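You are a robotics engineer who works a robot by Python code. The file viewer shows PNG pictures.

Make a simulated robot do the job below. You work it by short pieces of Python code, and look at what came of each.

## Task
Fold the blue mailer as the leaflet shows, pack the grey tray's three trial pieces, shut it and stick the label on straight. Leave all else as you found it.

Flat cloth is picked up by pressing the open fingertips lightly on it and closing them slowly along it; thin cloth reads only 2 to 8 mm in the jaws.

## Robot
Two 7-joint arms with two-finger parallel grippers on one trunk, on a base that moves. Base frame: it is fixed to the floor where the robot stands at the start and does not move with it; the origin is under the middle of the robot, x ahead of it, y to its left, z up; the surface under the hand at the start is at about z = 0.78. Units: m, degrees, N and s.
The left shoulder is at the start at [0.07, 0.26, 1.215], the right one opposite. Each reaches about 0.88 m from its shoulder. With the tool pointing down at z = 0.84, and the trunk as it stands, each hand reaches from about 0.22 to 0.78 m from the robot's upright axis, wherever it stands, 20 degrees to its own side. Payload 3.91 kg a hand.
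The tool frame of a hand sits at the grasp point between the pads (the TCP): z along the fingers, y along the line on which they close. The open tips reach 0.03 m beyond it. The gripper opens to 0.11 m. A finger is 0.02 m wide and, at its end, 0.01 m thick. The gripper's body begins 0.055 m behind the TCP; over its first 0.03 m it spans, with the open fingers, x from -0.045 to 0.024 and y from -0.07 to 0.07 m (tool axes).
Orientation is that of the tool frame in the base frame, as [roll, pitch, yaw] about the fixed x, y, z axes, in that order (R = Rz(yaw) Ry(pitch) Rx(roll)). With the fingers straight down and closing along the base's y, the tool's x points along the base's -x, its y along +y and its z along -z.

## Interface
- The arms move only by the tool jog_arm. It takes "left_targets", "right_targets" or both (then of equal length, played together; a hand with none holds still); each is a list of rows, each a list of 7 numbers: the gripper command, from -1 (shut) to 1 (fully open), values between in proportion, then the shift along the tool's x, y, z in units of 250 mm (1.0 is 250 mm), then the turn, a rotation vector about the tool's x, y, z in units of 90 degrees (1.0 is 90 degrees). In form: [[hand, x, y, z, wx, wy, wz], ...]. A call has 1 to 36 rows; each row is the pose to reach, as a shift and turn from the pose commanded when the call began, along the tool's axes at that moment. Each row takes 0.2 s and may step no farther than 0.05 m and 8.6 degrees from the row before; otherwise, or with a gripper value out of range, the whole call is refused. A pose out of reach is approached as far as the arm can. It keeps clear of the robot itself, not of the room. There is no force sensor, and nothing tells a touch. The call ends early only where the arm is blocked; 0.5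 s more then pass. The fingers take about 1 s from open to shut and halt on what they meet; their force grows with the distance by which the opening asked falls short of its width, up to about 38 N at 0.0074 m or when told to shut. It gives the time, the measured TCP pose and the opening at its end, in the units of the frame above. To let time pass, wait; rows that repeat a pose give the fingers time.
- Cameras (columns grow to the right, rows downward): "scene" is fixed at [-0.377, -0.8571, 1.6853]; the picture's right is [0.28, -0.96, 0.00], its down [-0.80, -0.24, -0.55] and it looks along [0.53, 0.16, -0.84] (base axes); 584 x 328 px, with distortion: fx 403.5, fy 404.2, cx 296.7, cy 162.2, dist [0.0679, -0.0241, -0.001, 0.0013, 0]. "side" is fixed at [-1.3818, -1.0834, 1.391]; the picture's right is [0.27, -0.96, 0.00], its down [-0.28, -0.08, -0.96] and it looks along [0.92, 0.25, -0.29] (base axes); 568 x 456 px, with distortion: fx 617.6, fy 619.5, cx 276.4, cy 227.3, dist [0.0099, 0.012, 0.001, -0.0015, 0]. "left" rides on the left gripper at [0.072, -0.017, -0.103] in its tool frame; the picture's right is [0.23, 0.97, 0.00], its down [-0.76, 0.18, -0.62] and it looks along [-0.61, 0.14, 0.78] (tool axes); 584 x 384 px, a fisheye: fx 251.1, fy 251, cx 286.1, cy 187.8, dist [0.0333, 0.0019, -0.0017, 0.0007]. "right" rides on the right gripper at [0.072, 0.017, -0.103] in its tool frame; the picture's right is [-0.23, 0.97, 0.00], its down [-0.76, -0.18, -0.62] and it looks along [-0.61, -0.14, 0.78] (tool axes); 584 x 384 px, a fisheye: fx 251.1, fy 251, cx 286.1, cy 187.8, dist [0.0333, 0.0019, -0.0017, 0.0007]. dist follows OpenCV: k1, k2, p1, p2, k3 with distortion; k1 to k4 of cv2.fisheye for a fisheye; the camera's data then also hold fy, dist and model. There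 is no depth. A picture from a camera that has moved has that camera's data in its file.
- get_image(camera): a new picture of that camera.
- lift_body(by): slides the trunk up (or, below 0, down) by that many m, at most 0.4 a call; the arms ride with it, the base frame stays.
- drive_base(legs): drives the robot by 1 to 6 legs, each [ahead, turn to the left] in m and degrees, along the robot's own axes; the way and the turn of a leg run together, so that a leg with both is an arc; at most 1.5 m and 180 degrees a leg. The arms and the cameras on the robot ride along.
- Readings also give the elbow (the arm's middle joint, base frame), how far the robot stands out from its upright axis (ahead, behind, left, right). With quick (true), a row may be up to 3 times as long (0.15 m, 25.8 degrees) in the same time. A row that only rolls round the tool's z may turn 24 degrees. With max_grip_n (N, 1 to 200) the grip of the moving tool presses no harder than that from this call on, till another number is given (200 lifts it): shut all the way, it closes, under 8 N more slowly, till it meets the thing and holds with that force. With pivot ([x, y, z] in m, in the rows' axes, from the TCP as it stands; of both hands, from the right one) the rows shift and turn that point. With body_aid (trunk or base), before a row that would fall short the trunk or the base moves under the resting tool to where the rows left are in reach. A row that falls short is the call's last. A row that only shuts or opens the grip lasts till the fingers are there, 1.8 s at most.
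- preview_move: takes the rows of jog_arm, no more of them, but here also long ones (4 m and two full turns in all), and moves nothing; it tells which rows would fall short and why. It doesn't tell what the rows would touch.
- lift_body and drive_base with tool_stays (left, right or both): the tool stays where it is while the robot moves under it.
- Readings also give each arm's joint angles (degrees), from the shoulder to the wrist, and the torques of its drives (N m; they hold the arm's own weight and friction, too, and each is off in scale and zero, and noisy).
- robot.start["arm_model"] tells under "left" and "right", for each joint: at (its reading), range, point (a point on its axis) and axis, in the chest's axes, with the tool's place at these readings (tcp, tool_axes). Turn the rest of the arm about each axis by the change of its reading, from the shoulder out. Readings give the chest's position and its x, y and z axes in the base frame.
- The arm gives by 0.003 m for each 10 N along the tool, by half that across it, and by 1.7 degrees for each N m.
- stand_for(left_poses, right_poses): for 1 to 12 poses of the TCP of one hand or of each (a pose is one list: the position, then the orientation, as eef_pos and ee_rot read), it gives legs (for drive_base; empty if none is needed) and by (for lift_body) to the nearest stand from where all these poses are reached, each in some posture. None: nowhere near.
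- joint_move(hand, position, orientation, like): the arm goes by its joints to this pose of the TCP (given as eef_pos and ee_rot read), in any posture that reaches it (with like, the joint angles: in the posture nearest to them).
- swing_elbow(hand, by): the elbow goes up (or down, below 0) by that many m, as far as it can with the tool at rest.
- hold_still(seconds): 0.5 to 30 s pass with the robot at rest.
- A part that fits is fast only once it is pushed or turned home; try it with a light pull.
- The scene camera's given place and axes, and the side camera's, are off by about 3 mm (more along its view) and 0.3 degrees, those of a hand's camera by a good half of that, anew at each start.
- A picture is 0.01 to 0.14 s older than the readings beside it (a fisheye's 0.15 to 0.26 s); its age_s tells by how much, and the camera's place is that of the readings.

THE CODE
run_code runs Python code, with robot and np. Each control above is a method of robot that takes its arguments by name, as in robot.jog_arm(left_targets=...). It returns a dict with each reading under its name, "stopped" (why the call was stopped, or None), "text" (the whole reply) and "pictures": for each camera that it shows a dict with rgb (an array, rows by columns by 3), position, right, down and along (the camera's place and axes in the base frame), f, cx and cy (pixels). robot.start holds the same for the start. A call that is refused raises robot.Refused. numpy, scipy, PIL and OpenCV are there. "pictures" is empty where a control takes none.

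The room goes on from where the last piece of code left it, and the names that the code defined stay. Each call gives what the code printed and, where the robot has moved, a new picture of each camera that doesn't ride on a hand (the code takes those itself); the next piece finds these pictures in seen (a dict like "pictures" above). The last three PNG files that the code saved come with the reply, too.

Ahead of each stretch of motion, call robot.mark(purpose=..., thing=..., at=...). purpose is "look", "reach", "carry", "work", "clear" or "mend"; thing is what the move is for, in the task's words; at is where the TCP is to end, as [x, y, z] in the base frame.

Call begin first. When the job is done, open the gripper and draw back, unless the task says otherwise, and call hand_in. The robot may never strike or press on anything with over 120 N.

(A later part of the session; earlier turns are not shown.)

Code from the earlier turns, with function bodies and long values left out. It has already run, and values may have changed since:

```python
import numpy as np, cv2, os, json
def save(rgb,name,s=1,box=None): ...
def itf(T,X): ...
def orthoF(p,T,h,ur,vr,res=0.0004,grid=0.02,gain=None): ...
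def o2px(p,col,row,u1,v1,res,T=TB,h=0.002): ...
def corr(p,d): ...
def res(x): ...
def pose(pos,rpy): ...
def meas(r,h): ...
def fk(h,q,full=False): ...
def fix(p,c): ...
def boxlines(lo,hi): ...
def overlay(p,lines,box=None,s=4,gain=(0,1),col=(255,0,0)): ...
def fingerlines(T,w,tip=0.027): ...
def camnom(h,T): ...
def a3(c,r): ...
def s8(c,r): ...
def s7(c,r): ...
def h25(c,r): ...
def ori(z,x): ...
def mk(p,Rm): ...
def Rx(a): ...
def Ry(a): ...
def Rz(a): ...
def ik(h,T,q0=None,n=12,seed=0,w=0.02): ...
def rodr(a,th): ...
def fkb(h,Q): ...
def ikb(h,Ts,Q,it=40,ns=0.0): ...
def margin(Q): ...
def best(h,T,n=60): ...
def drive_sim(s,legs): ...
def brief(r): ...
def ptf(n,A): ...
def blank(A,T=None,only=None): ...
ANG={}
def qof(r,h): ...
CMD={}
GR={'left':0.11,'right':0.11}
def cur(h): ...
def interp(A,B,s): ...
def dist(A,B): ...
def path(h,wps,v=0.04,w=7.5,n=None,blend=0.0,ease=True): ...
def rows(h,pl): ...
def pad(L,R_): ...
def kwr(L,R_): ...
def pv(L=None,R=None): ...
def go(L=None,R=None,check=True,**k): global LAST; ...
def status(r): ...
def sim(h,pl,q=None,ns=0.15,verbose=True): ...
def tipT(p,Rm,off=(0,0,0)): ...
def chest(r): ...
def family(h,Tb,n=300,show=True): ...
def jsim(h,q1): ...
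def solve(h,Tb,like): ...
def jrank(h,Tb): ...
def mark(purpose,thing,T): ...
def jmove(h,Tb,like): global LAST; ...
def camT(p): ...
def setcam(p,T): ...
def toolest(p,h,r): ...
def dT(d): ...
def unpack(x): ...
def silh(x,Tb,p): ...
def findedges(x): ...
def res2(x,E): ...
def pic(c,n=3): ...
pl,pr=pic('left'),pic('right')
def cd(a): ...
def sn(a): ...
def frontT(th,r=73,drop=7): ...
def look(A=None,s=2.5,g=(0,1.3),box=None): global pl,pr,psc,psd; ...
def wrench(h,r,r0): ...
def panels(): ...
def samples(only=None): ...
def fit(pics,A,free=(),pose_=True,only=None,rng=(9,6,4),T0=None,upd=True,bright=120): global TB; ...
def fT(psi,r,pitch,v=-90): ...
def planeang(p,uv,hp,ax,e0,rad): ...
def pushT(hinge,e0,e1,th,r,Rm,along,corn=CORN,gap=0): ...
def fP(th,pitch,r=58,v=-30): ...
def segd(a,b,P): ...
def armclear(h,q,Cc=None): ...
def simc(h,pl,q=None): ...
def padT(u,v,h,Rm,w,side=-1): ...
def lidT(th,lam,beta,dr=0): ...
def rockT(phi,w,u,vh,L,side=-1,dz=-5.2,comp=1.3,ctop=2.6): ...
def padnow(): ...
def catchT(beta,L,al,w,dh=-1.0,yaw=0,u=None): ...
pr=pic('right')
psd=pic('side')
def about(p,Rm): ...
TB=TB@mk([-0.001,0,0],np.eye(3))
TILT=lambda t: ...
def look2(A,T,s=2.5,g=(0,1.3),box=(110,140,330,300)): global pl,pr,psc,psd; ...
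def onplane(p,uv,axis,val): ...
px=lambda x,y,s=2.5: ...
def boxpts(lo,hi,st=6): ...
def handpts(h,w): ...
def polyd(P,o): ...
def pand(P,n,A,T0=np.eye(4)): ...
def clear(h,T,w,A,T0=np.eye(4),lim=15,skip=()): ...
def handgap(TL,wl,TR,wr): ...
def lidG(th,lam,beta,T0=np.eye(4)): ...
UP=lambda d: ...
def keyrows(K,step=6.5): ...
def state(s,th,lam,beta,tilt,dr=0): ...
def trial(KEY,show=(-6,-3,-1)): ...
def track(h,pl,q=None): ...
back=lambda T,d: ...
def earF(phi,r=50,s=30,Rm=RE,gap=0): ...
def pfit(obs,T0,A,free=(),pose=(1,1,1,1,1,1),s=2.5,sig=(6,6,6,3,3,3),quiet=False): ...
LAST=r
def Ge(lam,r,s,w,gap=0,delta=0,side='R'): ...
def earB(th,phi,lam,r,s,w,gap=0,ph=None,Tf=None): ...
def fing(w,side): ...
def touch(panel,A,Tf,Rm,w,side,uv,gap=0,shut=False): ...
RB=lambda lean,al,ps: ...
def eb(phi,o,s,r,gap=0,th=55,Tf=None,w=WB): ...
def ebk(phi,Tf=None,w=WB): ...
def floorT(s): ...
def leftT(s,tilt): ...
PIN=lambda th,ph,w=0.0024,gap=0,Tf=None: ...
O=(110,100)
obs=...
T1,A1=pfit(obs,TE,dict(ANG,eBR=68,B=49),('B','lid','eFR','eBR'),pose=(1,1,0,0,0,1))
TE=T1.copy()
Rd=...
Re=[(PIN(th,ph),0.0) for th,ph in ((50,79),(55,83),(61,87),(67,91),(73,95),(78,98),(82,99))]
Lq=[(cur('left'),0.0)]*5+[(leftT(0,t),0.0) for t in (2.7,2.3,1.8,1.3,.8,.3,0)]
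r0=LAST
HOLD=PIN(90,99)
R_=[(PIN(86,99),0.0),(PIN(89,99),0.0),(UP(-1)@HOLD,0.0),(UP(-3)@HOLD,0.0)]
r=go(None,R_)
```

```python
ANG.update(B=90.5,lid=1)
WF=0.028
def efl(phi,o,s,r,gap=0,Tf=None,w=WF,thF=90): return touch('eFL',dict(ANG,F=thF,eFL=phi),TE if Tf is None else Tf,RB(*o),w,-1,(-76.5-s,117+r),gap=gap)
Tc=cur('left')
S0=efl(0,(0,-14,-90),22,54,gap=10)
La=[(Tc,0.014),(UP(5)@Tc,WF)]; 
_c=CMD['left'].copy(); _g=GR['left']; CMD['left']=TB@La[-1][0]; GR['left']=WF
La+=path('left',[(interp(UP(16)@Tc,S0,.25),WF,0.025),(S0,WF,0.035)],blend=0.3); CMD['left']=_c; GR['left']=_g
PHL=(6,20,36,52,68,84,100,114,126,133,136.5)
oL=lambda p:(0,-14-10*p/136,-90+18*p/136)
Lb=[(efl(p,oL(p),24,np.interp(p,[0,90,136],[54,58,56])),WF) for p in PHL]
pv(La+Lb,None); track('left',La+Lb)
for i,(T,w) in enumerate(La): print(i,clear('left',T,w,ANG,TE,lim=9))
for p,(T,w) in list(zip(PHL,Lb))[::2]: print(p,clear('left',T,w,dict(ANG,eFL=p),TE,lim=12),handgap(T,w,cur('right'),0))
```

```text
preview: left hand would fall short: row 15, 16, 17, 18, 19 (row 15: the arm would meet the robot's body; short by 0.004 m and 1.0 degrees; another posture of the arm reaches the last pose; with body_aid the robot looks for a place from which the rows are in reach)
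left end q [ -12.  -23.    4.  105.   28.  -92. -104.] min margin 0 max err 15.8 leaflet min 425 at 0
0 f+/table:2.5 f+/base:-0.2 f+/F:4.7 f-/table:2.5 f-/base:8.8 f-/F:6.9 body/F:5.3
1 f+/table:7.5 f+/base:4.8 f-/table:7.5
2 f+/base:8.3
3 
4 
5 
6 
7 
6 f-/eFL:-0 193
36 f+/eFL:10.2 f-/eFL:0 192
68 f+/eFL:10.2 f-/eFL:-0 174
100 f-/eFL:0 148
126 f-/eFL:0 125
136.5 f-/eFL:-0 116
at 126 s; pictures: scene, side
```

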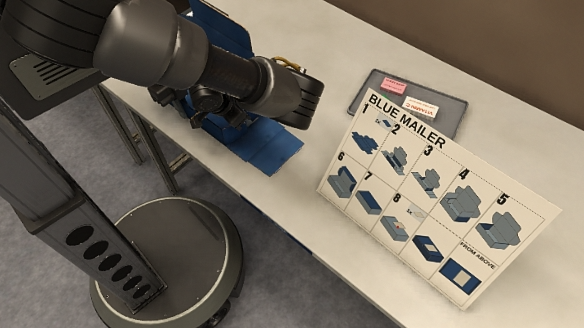

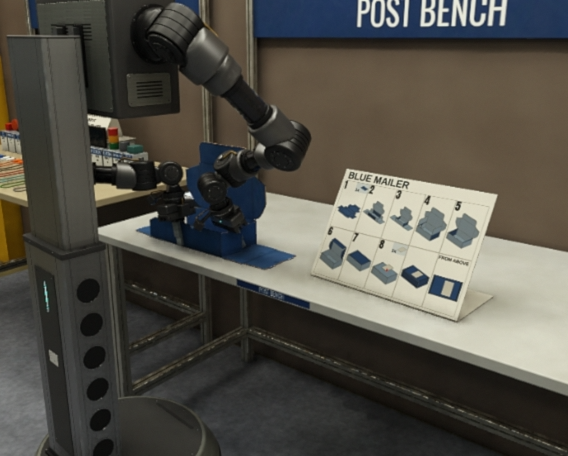

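```python
ROLL2=TE@about([0,-120,0.3],Rx(10))
def fam(h,T,n=200):
    Q=family(h,T,n=n,show=False); return ' '.join('[%s]'%','.join('%d'%x for x in q) for q in Q if q[2]<15)
P={'F0':efl(0,(0,-14,-90),22,54,gap=10),'F0lean':efl(0,(-14,-20,-90),22,54,gap=4),'F136':efl(136,(-20,-25,-60),24,56),'F136b':efl(136,(-20,-15,-75),24,56),
 'B0':ROLL2@tipT([95,170,28],RB(-8,-42,-45)),'B135':ROLL2@tipT([40,90,25],RB(-15,-25,-10)),
 'flap':ROLL2@tipT([0,260,-25],RB(0,-55,0)),'fold0':TE@tipT([0,100,70],RB(0,-55,0)),'fold1':TE@tipT([0,117,20],RB(0,0,0)),'fold1lean':TE@tipT([0,117,20],RB(-15,0,0))}
for k,T in P.items(): print(k,fam('left',T))
```

```text
F0 [68,22,-147,116,-13,-40,73] [55,34,-121,116,-31,-42,64] [44,38,-105,115,-41,-44,60] [35,40,-90,115,-49,-45,56] [22,39,-70,114,-60,-48,51] [9,34,-50,113,-73,-52,45] [2,28,-35,112,-83,-56,42] [-13,3,-29,112,84,-98,-138] [-17,-2,-19,114,65,-95,-130] [-21,-9,-8,115,38,-93,-118] [-23,-13,-1,116,23,-92,-110] [-23,-19,9,116,-1,-92,-98]
F0lean [57,32,-147,118,19,-53,34] [47,41,-127,118,8,-52,27] [36,45,-111,118,0,-52,21] [24,47,-94,118,-7,-52,16] [13,46,-78,118,-13,-52,11] [3,44,-63,118,-20,-53,7] [-8,38,-44,118,-29,-54,0] [-16,31,-29,118,-38,-55,-5] [-22,20,-13,117,-49,-58,-13] [-25,5,3,117,-62,-61,-23]
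F136 [61,20,-147,111,19,-52,72] [53,28,-132,111,12,-51,62] [43,34,-115,111,5,-50,53] [33,37,-100,111,0,-50,46] [22,37,-85,111,-6,-50,38] [12,36,-71,111,-11,-51,32] [2,32,-54,111,-18,-52,23] [-7,25,-39,110,-24,-53,14] [-15,14,-22,110,-32,-55,1] [-19,2,-8,110,-39,-58,-10] [-21,-13,8,109,-45,-63,-28]
F136b [68,9,-147,112,-13,-60,93] [60,19,-133,111,-16,-61,79] [50,26,-118,111,-18,-62,65] [38,31,-101,111,-19,-63,50] [23,32,-82,111,-18,-65,33] [12,31,-68,111,-17,-66,18] [2,27,-55,112,-14,-67,4] [-6,21,-44,112,-9,-68,-12] [-11,15,-36,112,-5,-68,-26] [-16,8,-28,112,0,-68,-42] [-20,0,-22,112,4,-68,-56] [-23,-10,-13,112,10,-68,-76] [-24,-23,-3,112,15,-66,-97]
B0 [79,33,-147,103,4,-12,100] [71,40,-129,103,-8,-12,93] [61,44,-111,103,-20,-13,88] [52,46,-97,102,-28,-14,84] [42,46,-81,102,-37,-16,79] [32,44,-63,101,-47,-19,74] [23,39,-46,100,-58,-23,69] [16,33,-30,98,-69,-28,64] [12,25,-16,96,-79,-34,60] [7,-6,-1,96,84,-114,-121]
B135 [79,7,-147,110,-18,-43,165] [70,17,-130,110,-29,-45,156] [62,23,-116,109,-38,-47,148] [44,28,-89,108,-52,-52,136] [29,26,-66,107,-62,-57,125] [20,23,-51,107,-69,-62,117] [10,15,-33,106,-76,-68,106] [-8,-12,-21,108,54,-82,-46] [-10,-10,-20,109,39,-83,-31] [-6,-16,-19,106,72,-81,-67] [-11,-9,-17,110,24,-83,-19] [-11,-9,-15,110,10,-83,-7] [-11,-8,-12,110,-3,-83,3] [0,0,-9,105,-79,-78,81] [-11,-8,-8,110,-22,-83,18] [-9,-8,-5,109,-36,-83,30] [-4,-5,-3,107,-68,-81,63] [-8,-7,-3,108,-51,-82,44]
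flap [64,50,-147,97,16,10,131] [58,54,-132,97,5,11,126] [46,59,-111,97,-7,11,120] [37,60,-96,97,-15,10,116] [27,59,-80,96,-24,9,112] [17,58,-64,96,-33,8,108] [6,53,-44,95,-46,4,102] [0,46,-25,93,-59,0,96] [-4,34,-4,89,-77,-9,89]
fold0 [63,33,-147,100,27,0,139] [57,40,-131,101,14,2,133] [43,45,-105,101,-4,3,125] [33,46,-88,101,-15,2,120] [24,45,-73,100,-25,1,116] [14,42,-55,99,-37,-1,110] [6,36,-38,98,-50,-4,105] [0,27,-21,96,-65,-10,99] [-2,18,-6,94,-78,-17,94]
fold1 [76,0,-147,101,-35,-22,-167] [48,18,-94,96,-74,-40,170] [40,18,-80,95,-84,-47,165] [11,9,-63,95,84,-105,-14] [7,9,-56,97,69,-101,-6] [2,7,-46,100,47,-99,5] [-1,6,-39,101,29,-98,16] [-3,3,-31,102,9,-97,28] [-5,1,-25,102,-4,-97,36] [-5,0,-19,102,-19,-97,44] [-4,-8,-4,99,-57,-100,67] [-3,-11,1,97,-71,-102,75]
fold1lean [72,-3,-147,106,-45,-44,-154] [65,5,-132,105,-56,-49,-163] [57,12,-118,104,-65,-54,-172] [38,19,-88,102,-80,-65,172] [4,13,-66,103,70,-85,2] [4,16,-65,105,56,-85,16] [4,10,-65,101,82,-84,-11] [3,17,-62,106,41,-85,28] [2,18,-59,107,25,-85,41] [2,19,-55,107,11,-85,52] [1,18,-46,107,-26,-85,81] [10,14,-43,101,-84,-83,134] [2,17,-42,106,-43,-85,94] [-9,-11,-31,101,81,-66,-48] [-13,-23,-16,103,72,-59,-59]
at 126 s; pictures: none, as the robot has not moved
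```

```python
def pathfrom(h,T,w,wps,**k):
    c,g=CMD[h].copy(),GR[h]; CMD[h]=TB@T; GR[h]=w
    try: return path(h,wps,**k)
    finally: CMD[h]=c; GR[h]=g
WF=0.034
oL=lambda p:(np.interp(p,[0,136],[-13,-20]),np.interp(p,[0,136],[-18,-25]),np.interp(p,[0,136],[-90,-65]))
S0=efl(0,oL(0),22,54,gap=6,w=WF)
Sm=TE@tipT([-74.5,62,20],RB(-8,-11,-90))
La=[(Tc,0.016),(UP(4)@Tc,0.03)]
La+=pathfrom('left',La[-1][0],0.03,[(Sm,WF,0.02),(S0,WF,0.035)],blend=0.3)
Lb=[(efl(p,oL(p),24,np.interp(p,[0,90,136],[54,58,56]),w=WF),WF) for p in PHL]
pv(La+Lb,None); track('left',La+Lb)
for i,(T,w) in enumerate(La): print(i,clear('left',T,w,ANG,TE,lim=9))
for p,(T,w) in list(zip(PHL,Lb))[::2]: print(p,clear('left',T,w,dict(ANG,eFL=p),TE,lim=12),handgap(T,w,cur('right'),0))
```

```text
preview: every row is in reach
left end q [-21. -14.  10. 110. -46. -64. -34.] min margin 0 max err 7.7 leaflet min 425 at 0
0 f+/table:2.5 f+/base:-0.2 f+/F:5.7 f-/table:2.5 f-/F:7.9 body/F:5.3
1 f+/table:6.5 f+/base:3.8 f-/table:6.5
2 
3 
4 
5 f-/eFL:8.7
6 f-/eFL:6.9
7 f-/eFL:6
6 f-/eFL:-0 198
36 f+/eFL:9.8 f-/eFL:-0 195
68 f-/eFL:-0 178
100 f-/eFL:0 150
126 f-/eFL:0 127
136.5 f-/eFL:-0 119
at 126 s; pictures: scene, side
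```

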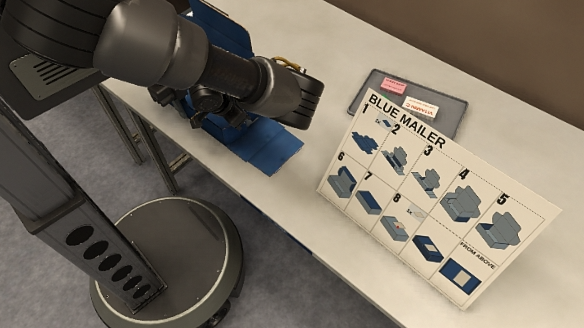

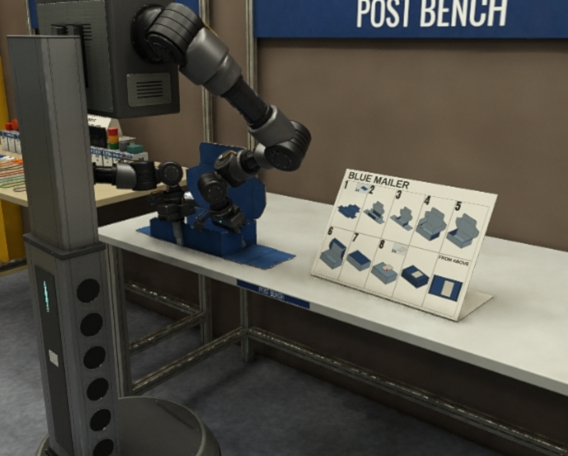

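```python
mark('reach','mailer front left ear',S0)
r=go(La,None)
look2(ANG,TB@TE,box=(110,100,330,300))
```

```text
preview: every row is in reach
t 129.6 stopped None chest z 1.3889
  !! ["left joints allow a turn about the tool's z of: [180.0, -130.0]"]
  left cmd [-75.7 179.7  55.8] err [-0.8 -0.3  1.3] fk [-1.4  0.4  0.7] rot [-0.3  0.3 -0.1] w 0.0346
     q [-21.  19. -13. 118. -54. -62. -10.] tq [1.69, 3.47, 1.11, 6.83, 0.21, 0.27, 0.03]
  right cmd [   5.6 -106.8   31.1] err [ 0.8 -0.2  5.6] fk [0.3 0.  3.9] rot [-0.1 -0.1 -0.2] w 0.0019
     q [  45.   18. -104.   99.  -50.  -72.  155.] tq [11.44, 1.81, 5.16, 1.98, 0.49, 0.04, -0.03]
at 130 s; pictures: scene, side, a.png, b.png, c.png
```

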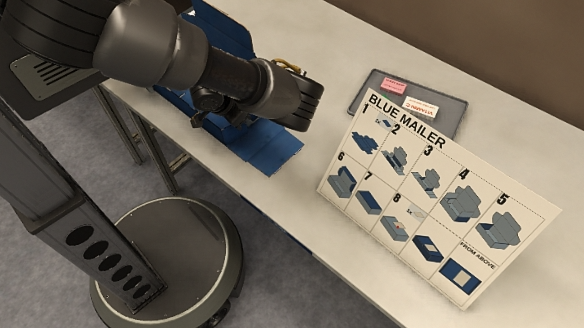

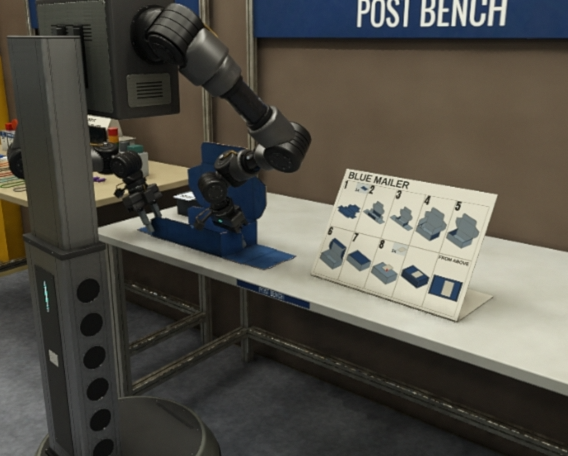

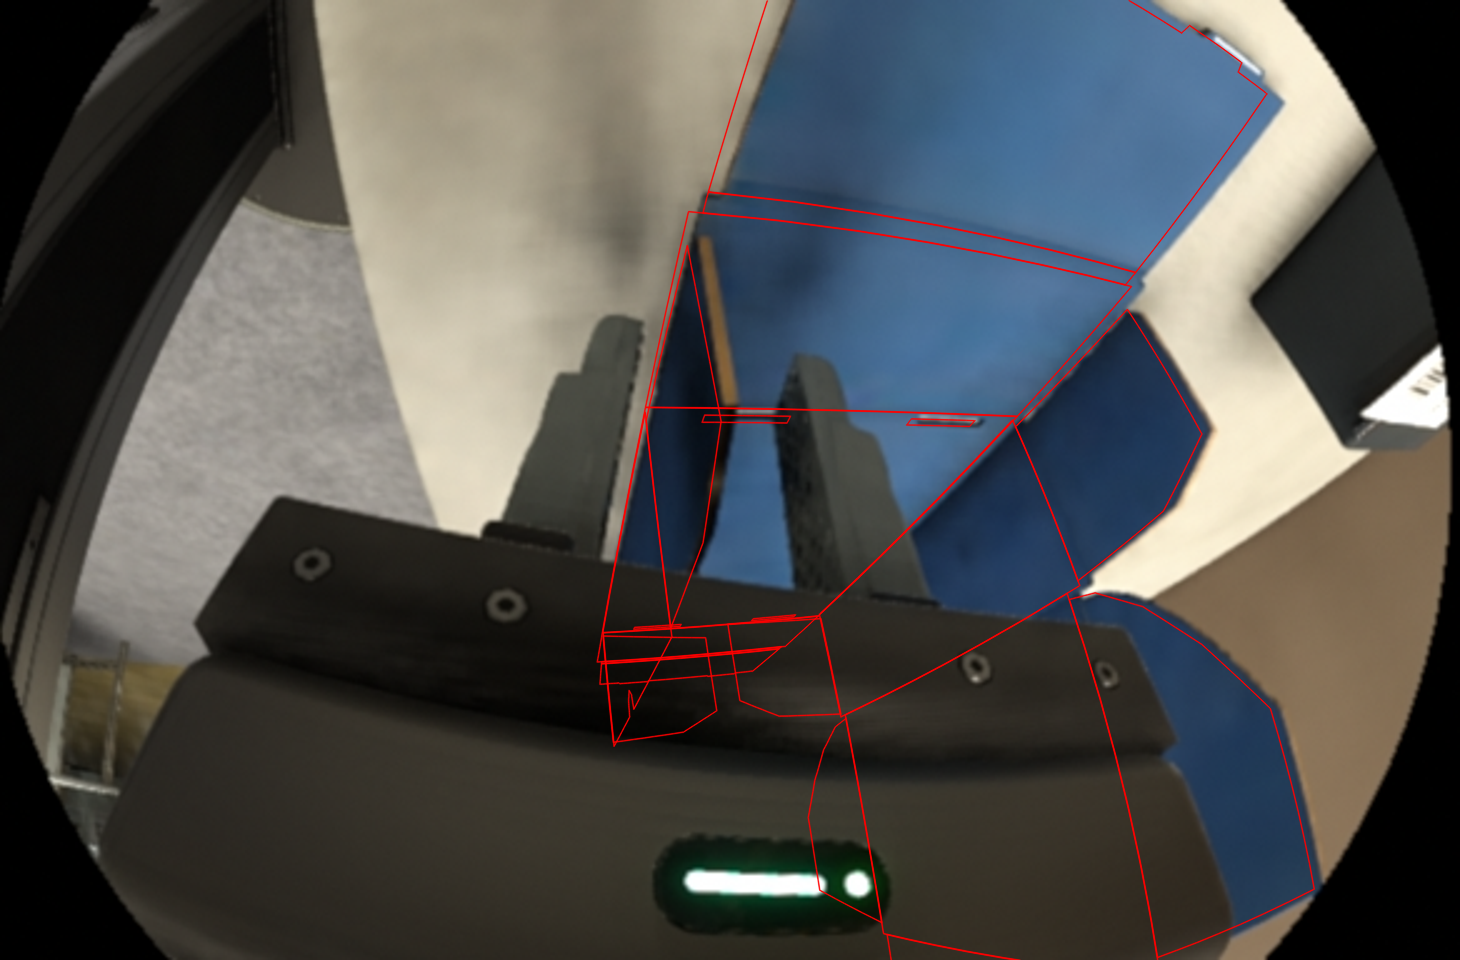

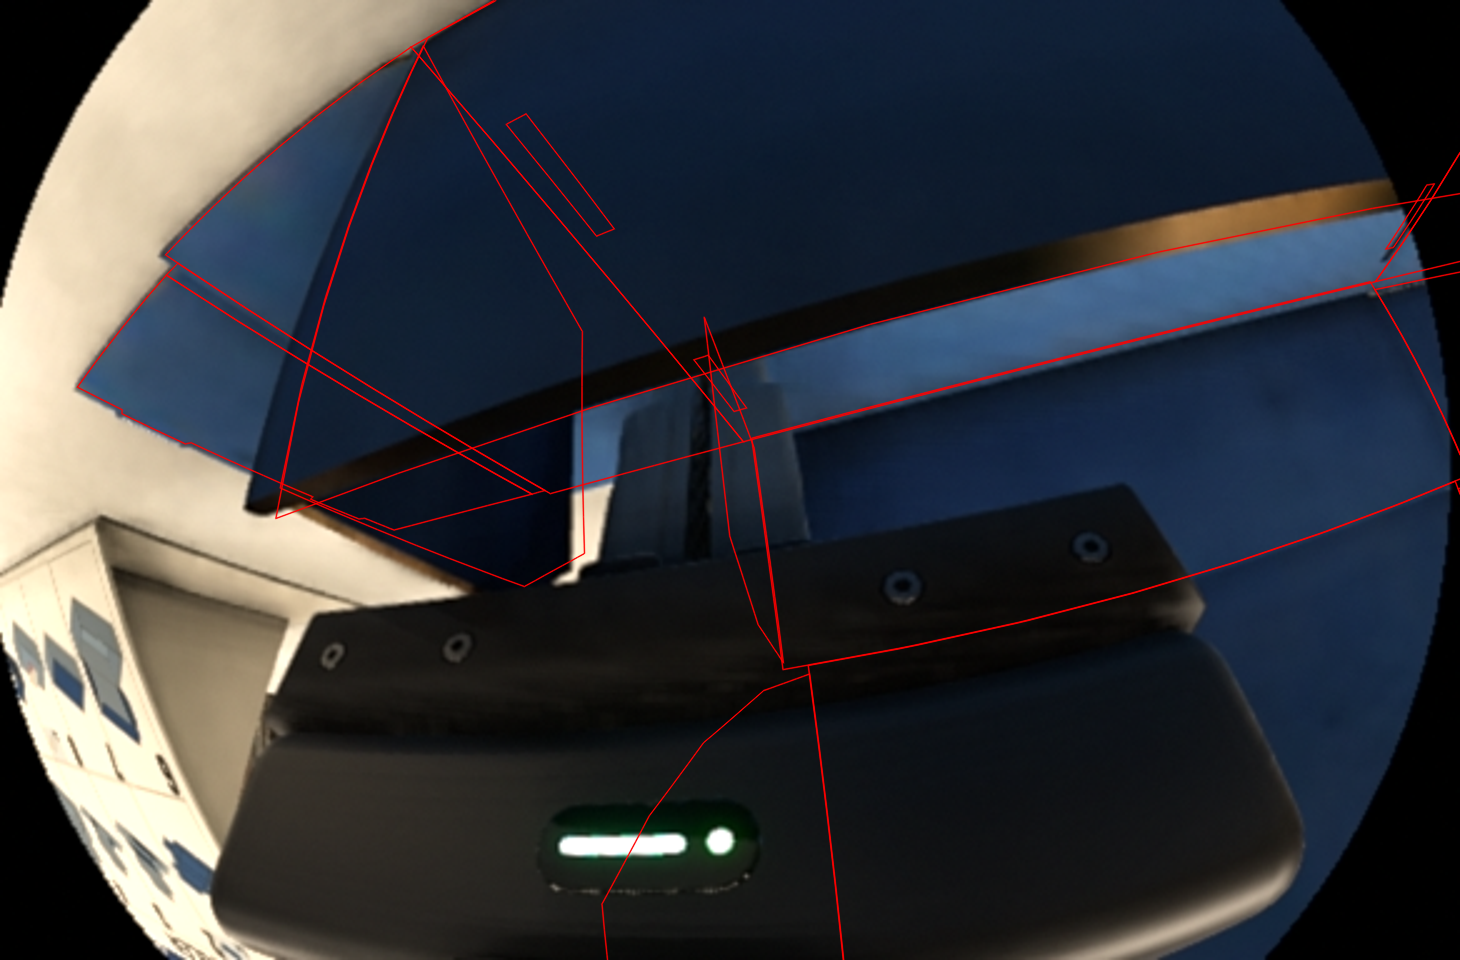

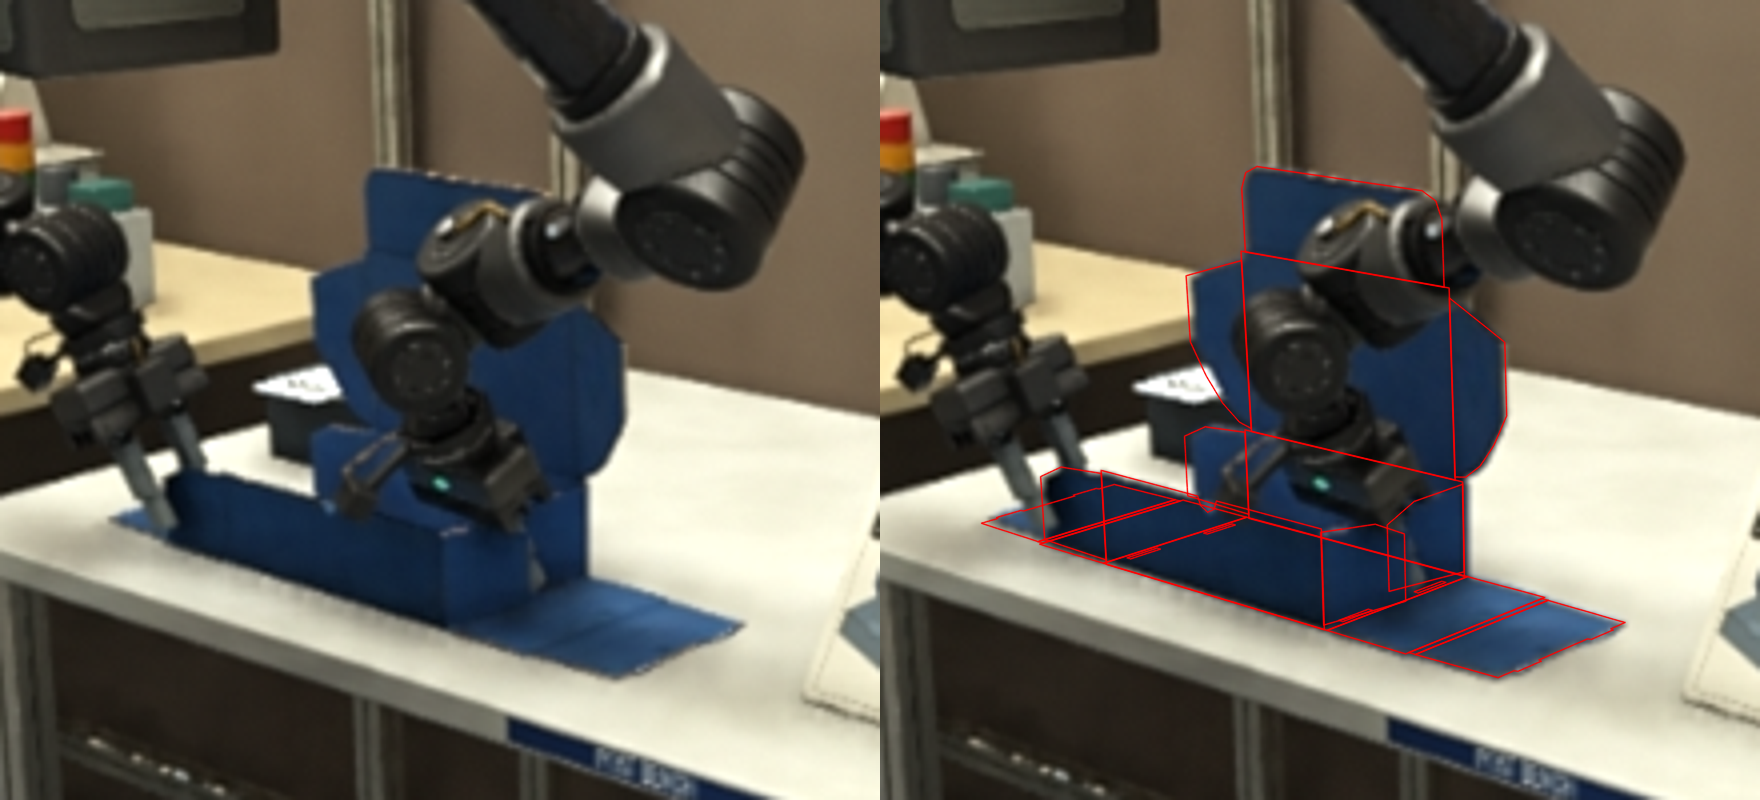

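```python
obs=[(pl,'iL',(70.7,275.7),(1284,101)),(pl,'oL',(76.5,196),(1143,287)),(pl,'oL',(-76.5,196),(700,212)),(pl,'base',(40.5,114),(948,418)),(pl,'eBL',(133.5,189.7),(1212,430)),(pl,'eBL',(81.8,189.7),(1133,311)),(pl,'eBL',(146,164),(1173,510)),
(pl,'B',(150,117),(1090,580)),(pl,'lid',(152.5,109.5),(1082,596)),(pl,'eFL',(-81.8,189.7,1.5),(705,238)),(pl,'eFL',(-133.5,189.7,1.5),(730,405)),(pl,'dL',(216,175.3),(1280,708)),(pl,'dL',(271,175.3),(1322,885)),
(pr,'iR',(-70.7,-275.7),(76,388)),(pr,'oR',(-76.5,-196),(160,256)),(pr,'F',(-152,-118,0.3),(246,508))]
T1,A1=pfit(obs,TE,ANG,('B','lid','F','eFL','eBL'),pose=(1,1,0,0,0,1))
TE=T1; ANG.update(B=A1['B'],F=A1['F'],lid=A1['lid'])
Lb=[(efl(p,oL(p),24,np.interp(p,[0,90,136],[54,58,56]),w=WF,thF=ANG['F']),WF) for p in PHL]
pv(Lb,None)
```

```text
shift [2.1 0.7 0. ] rot [-0.  -0.  -0.4] sd [0.7 0.5 0.  0.  0.  0.2] {'B': (87.5, 1.2), 'lid': (5.5, 2.0), 'F': (88.4, 0.6), 'eFL': (0.6, 0.8), 'eBL': (0.2, 1.3)}
res px [4.3 2.2 2.2 1.6 1.5 0.4 0.5 0.3 1.7 2.1 4.7 2.3 1.5 1.3 4.  1.6]
preview: every row is in reach
at 130 s; pictures: scene, side
```

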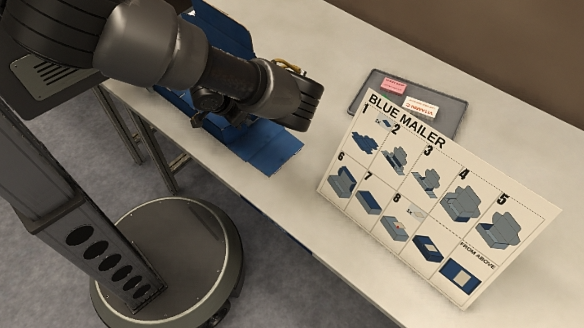

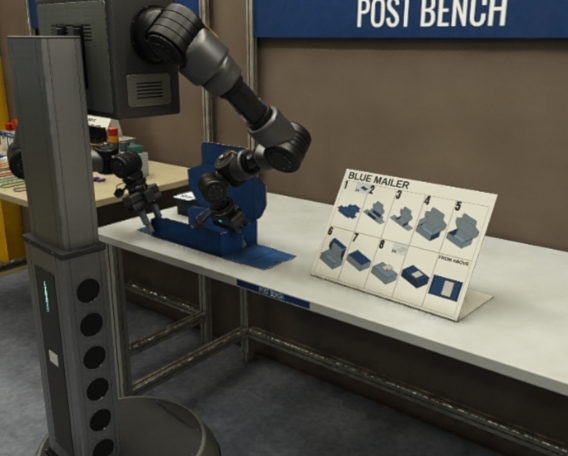

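```python
mark('work','mailer front left ear: fold in',Lb[-1][0])
r=go(Lb,None)
look2(dict(ANG,eFL=135),TB@TE,box=(110,100,330,300))
```

```text
preview: every row is in reach
t 132.5 stopped None chest z 1.3896
  !! ["left joints allow a turn about the tool's z of: [240.0, -60.0]"]
  left cmd [-18.3 107.2  55.5] err [-0.   0.7 -0. ] fk [-0.4 -1.4  0.4] rot [ 0.1 -0.1  0.1] w 0.0343
     q [-17.   8. -14. 111. -38. -58.  -9.] tq [1.95, 0.89, 0.04, 6.99, -0.16, 0.39, 0.0]
  right cmd [   5.6 -106.8   31.1] err [ 0.9 -0.9  3.8] fk [ 0.1 -1.6  3.1] rot [-0.2 -0.2 -0.5] w 0.0019
     q [  45.   18. -105.   98.  -50.  -72.  155.] tq [11.42, 0.78, 5.32, 2.8, 0.27, 0.32, -0.16]
at 132 s; pictures: scene, side, a.png, b.png, c.png
```

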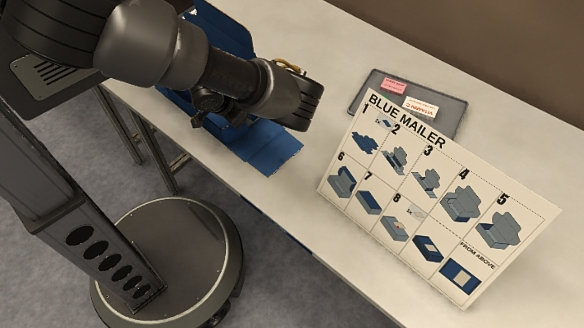

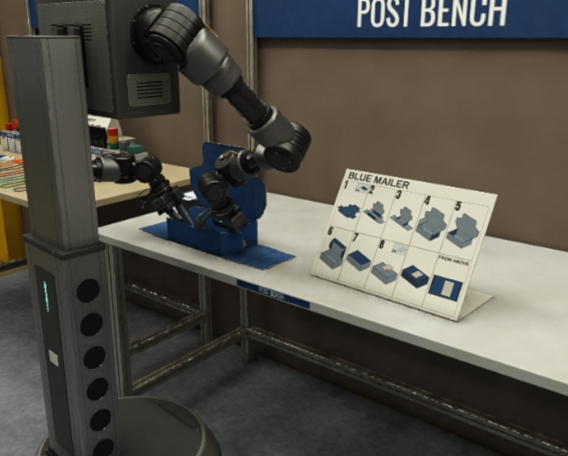

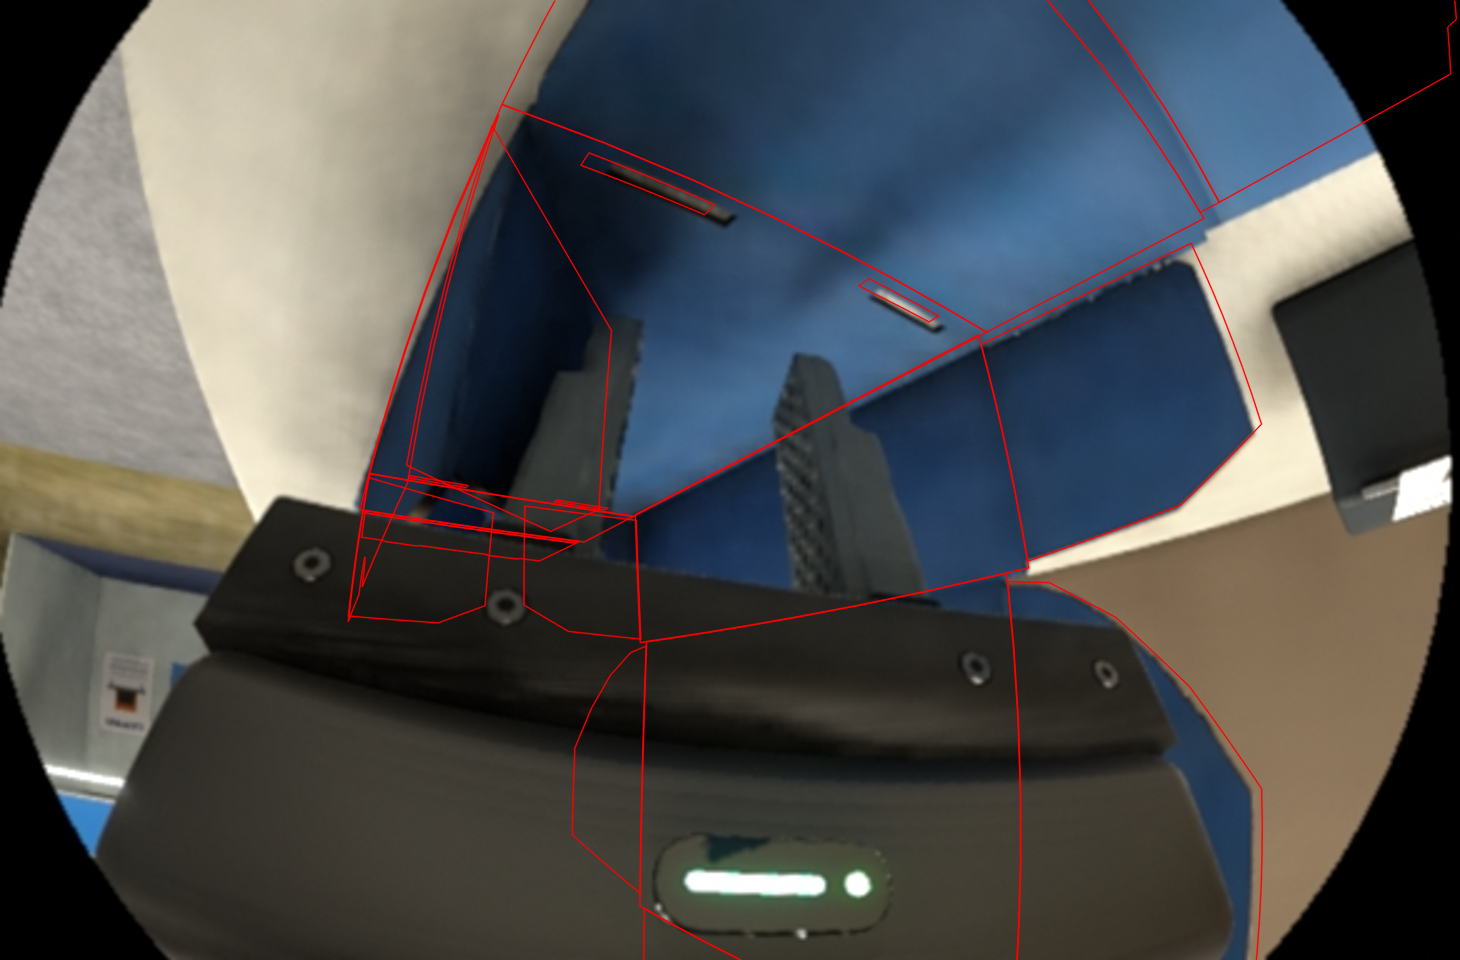

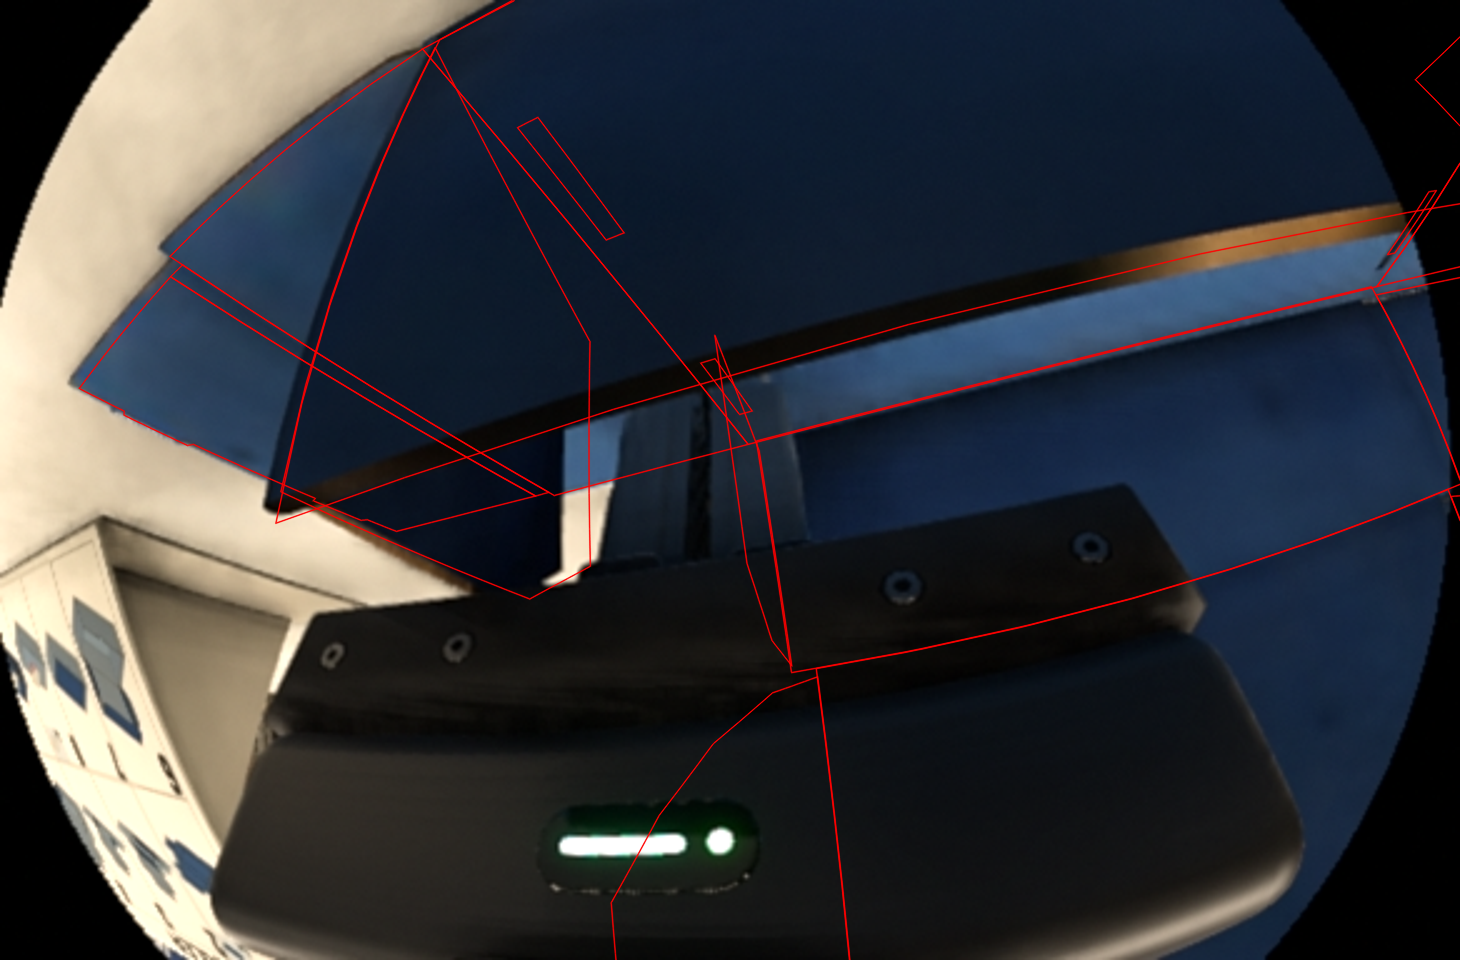

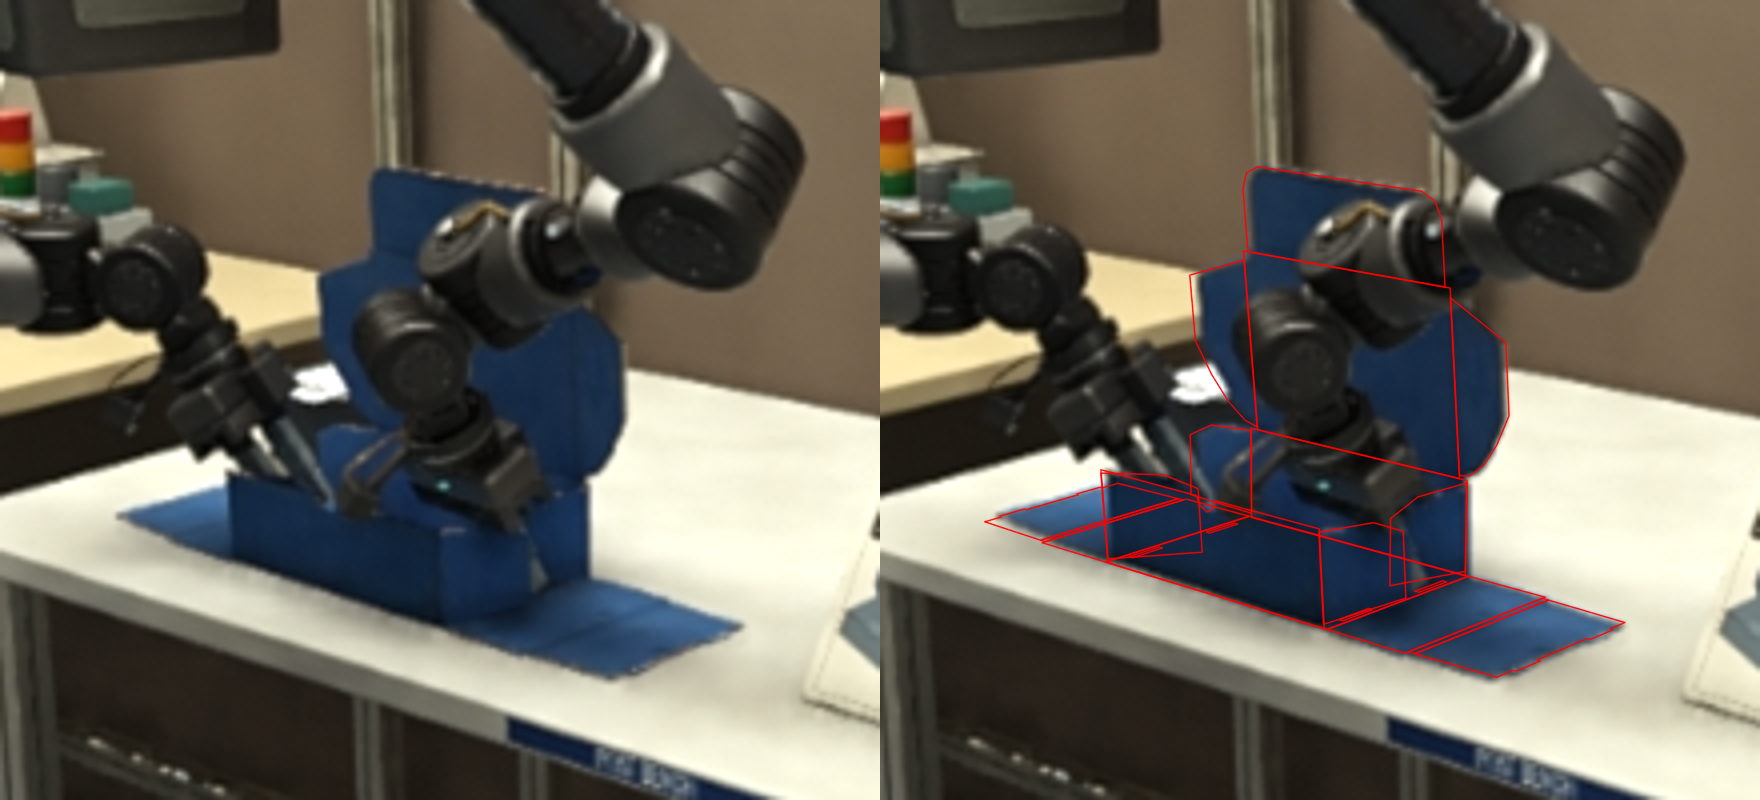

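```python
obs=[(pl,'base',(-40.5,114),(671,194)),(pl,'base',(40.5,114),(907,311)),(pl,'oL',(76.5,196),(1207,237)),(pl,'eBL',(81.8,189.7),(1190,262)),(pl,'eBL',(133.5,189.7),(1254,432)),(pl,'eBL',(146,164),(1180,507)),
(pl,'B',(150,117),(1029,565)),(pl,'lid',(152.5,109.5),(1008,577)),(pl,'dL',(216,175.3),(1252,795)),(pl,'base',(-76.5,120,0.3),(534,105)),
(pr,'iR',(-70.7,-275.7),(68,381)),(pr,'oR',(-76.5,-196),(158,247)),(pr,'F',(-152,-118,0.3),(265,506)),
(psd,'iL',(-70.7,275.7),(117,516),4,O),(psd,'iR',(-70.7,-275.7,0.3),(612,680),4,O),(psd,'iR',(70.7,-275.7),(742,625),4,O),(psd,'F',(-152,117,0.3),(228,473),4,O)]
T1,A1=pfit(obs,TE,ANG,('B','lid','F'),pose=(1,1,0,0,0,1))
Tl=cur('left')
for p in (125,130,135,140,145): print(p,clear('left',Tl,WF,dict(A1,eFL=p),T1,lim=10,skip=('base',)))
save(overlay(pl,blank(dict(A1,eFL=135),TB@T1),None,2.5,(0,2.0)),'a.png')
```

```text
shift [ 2.7 -0.4 -0. ] rot [ 0.  -0.  -1.5] sd [0.4 0.4 0.  0.  0.  0.1] {'B': (88.0, 1.3), 'lid': (11.7, 5.6), 'F': (89.3, 0.4)}
res px [1.2 0.9 1.6 1.4 1.  1.8 0.5 0.6 3.5 1.3 0.5 2.3 3.5 1.1 0.5 0.3 1.7]
125 f-/F:7.7 f-/eFL:-1.2
130 f-/F:7.7 f-/eFL:-1.2
135 f-/F:7.7 f-/eFL:-1.2
140 f-/F:7.7 f-/eFL:-1
145 f-/F:7.7 f-/eFL:1.1
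at 132 s; pictures: a.png
```

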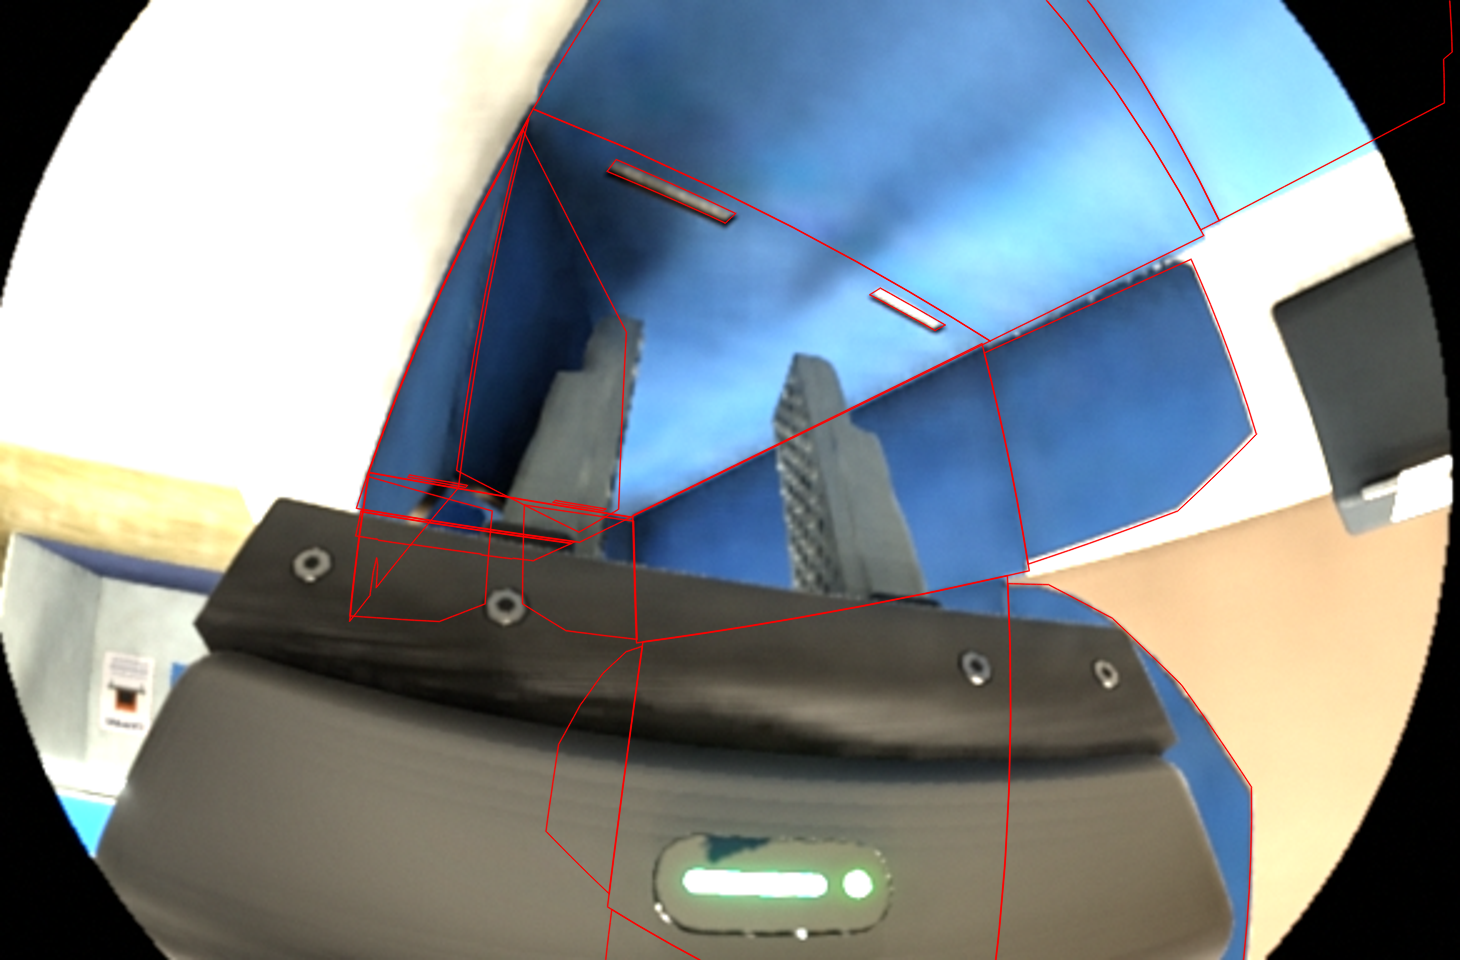

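```python
TE=T1; ANG.update(B=88,F=89,lid=3)
r=robot.hold_still(seconds=20); LAST=r; status(r)
pl2=pic('left'); pr2=pic('right')
save(overlay(pl2,blank(dict(ANG,eFL=143),TB@TE),None,2.5,(0,1.6)),'a.png')
```

```text
t 152.5 stopped None chest z 1.3896
  left cmd [-18.3 107.2  55.5] err [ 0.1  1.  -0.2] fk [-0.4 -1.3  0.4] rot [ 0.1 -0.1  0.1] w 0.0343
     q [-17.   8. -14. 111. -38. -58.  -9.] tq [2.02, 0.05, 0.08, 7.48, -0.01, 0.51, -0.02]
  right cmd [   5.6 -106.8   31.1] err [ 1.  -0.8  3.7] fk [ 0.7 -1.7  3.3] rot [-0.2 -0.2 -0.5] w 0.0019
     q [  45.   18. -105.   98.  -50.  -72.  155.] tq [10.84, 1.27, 5.63, 2.47, 0.22, 0.21, -0.13]
at 152 s; pictures: scene, side, a.png
```

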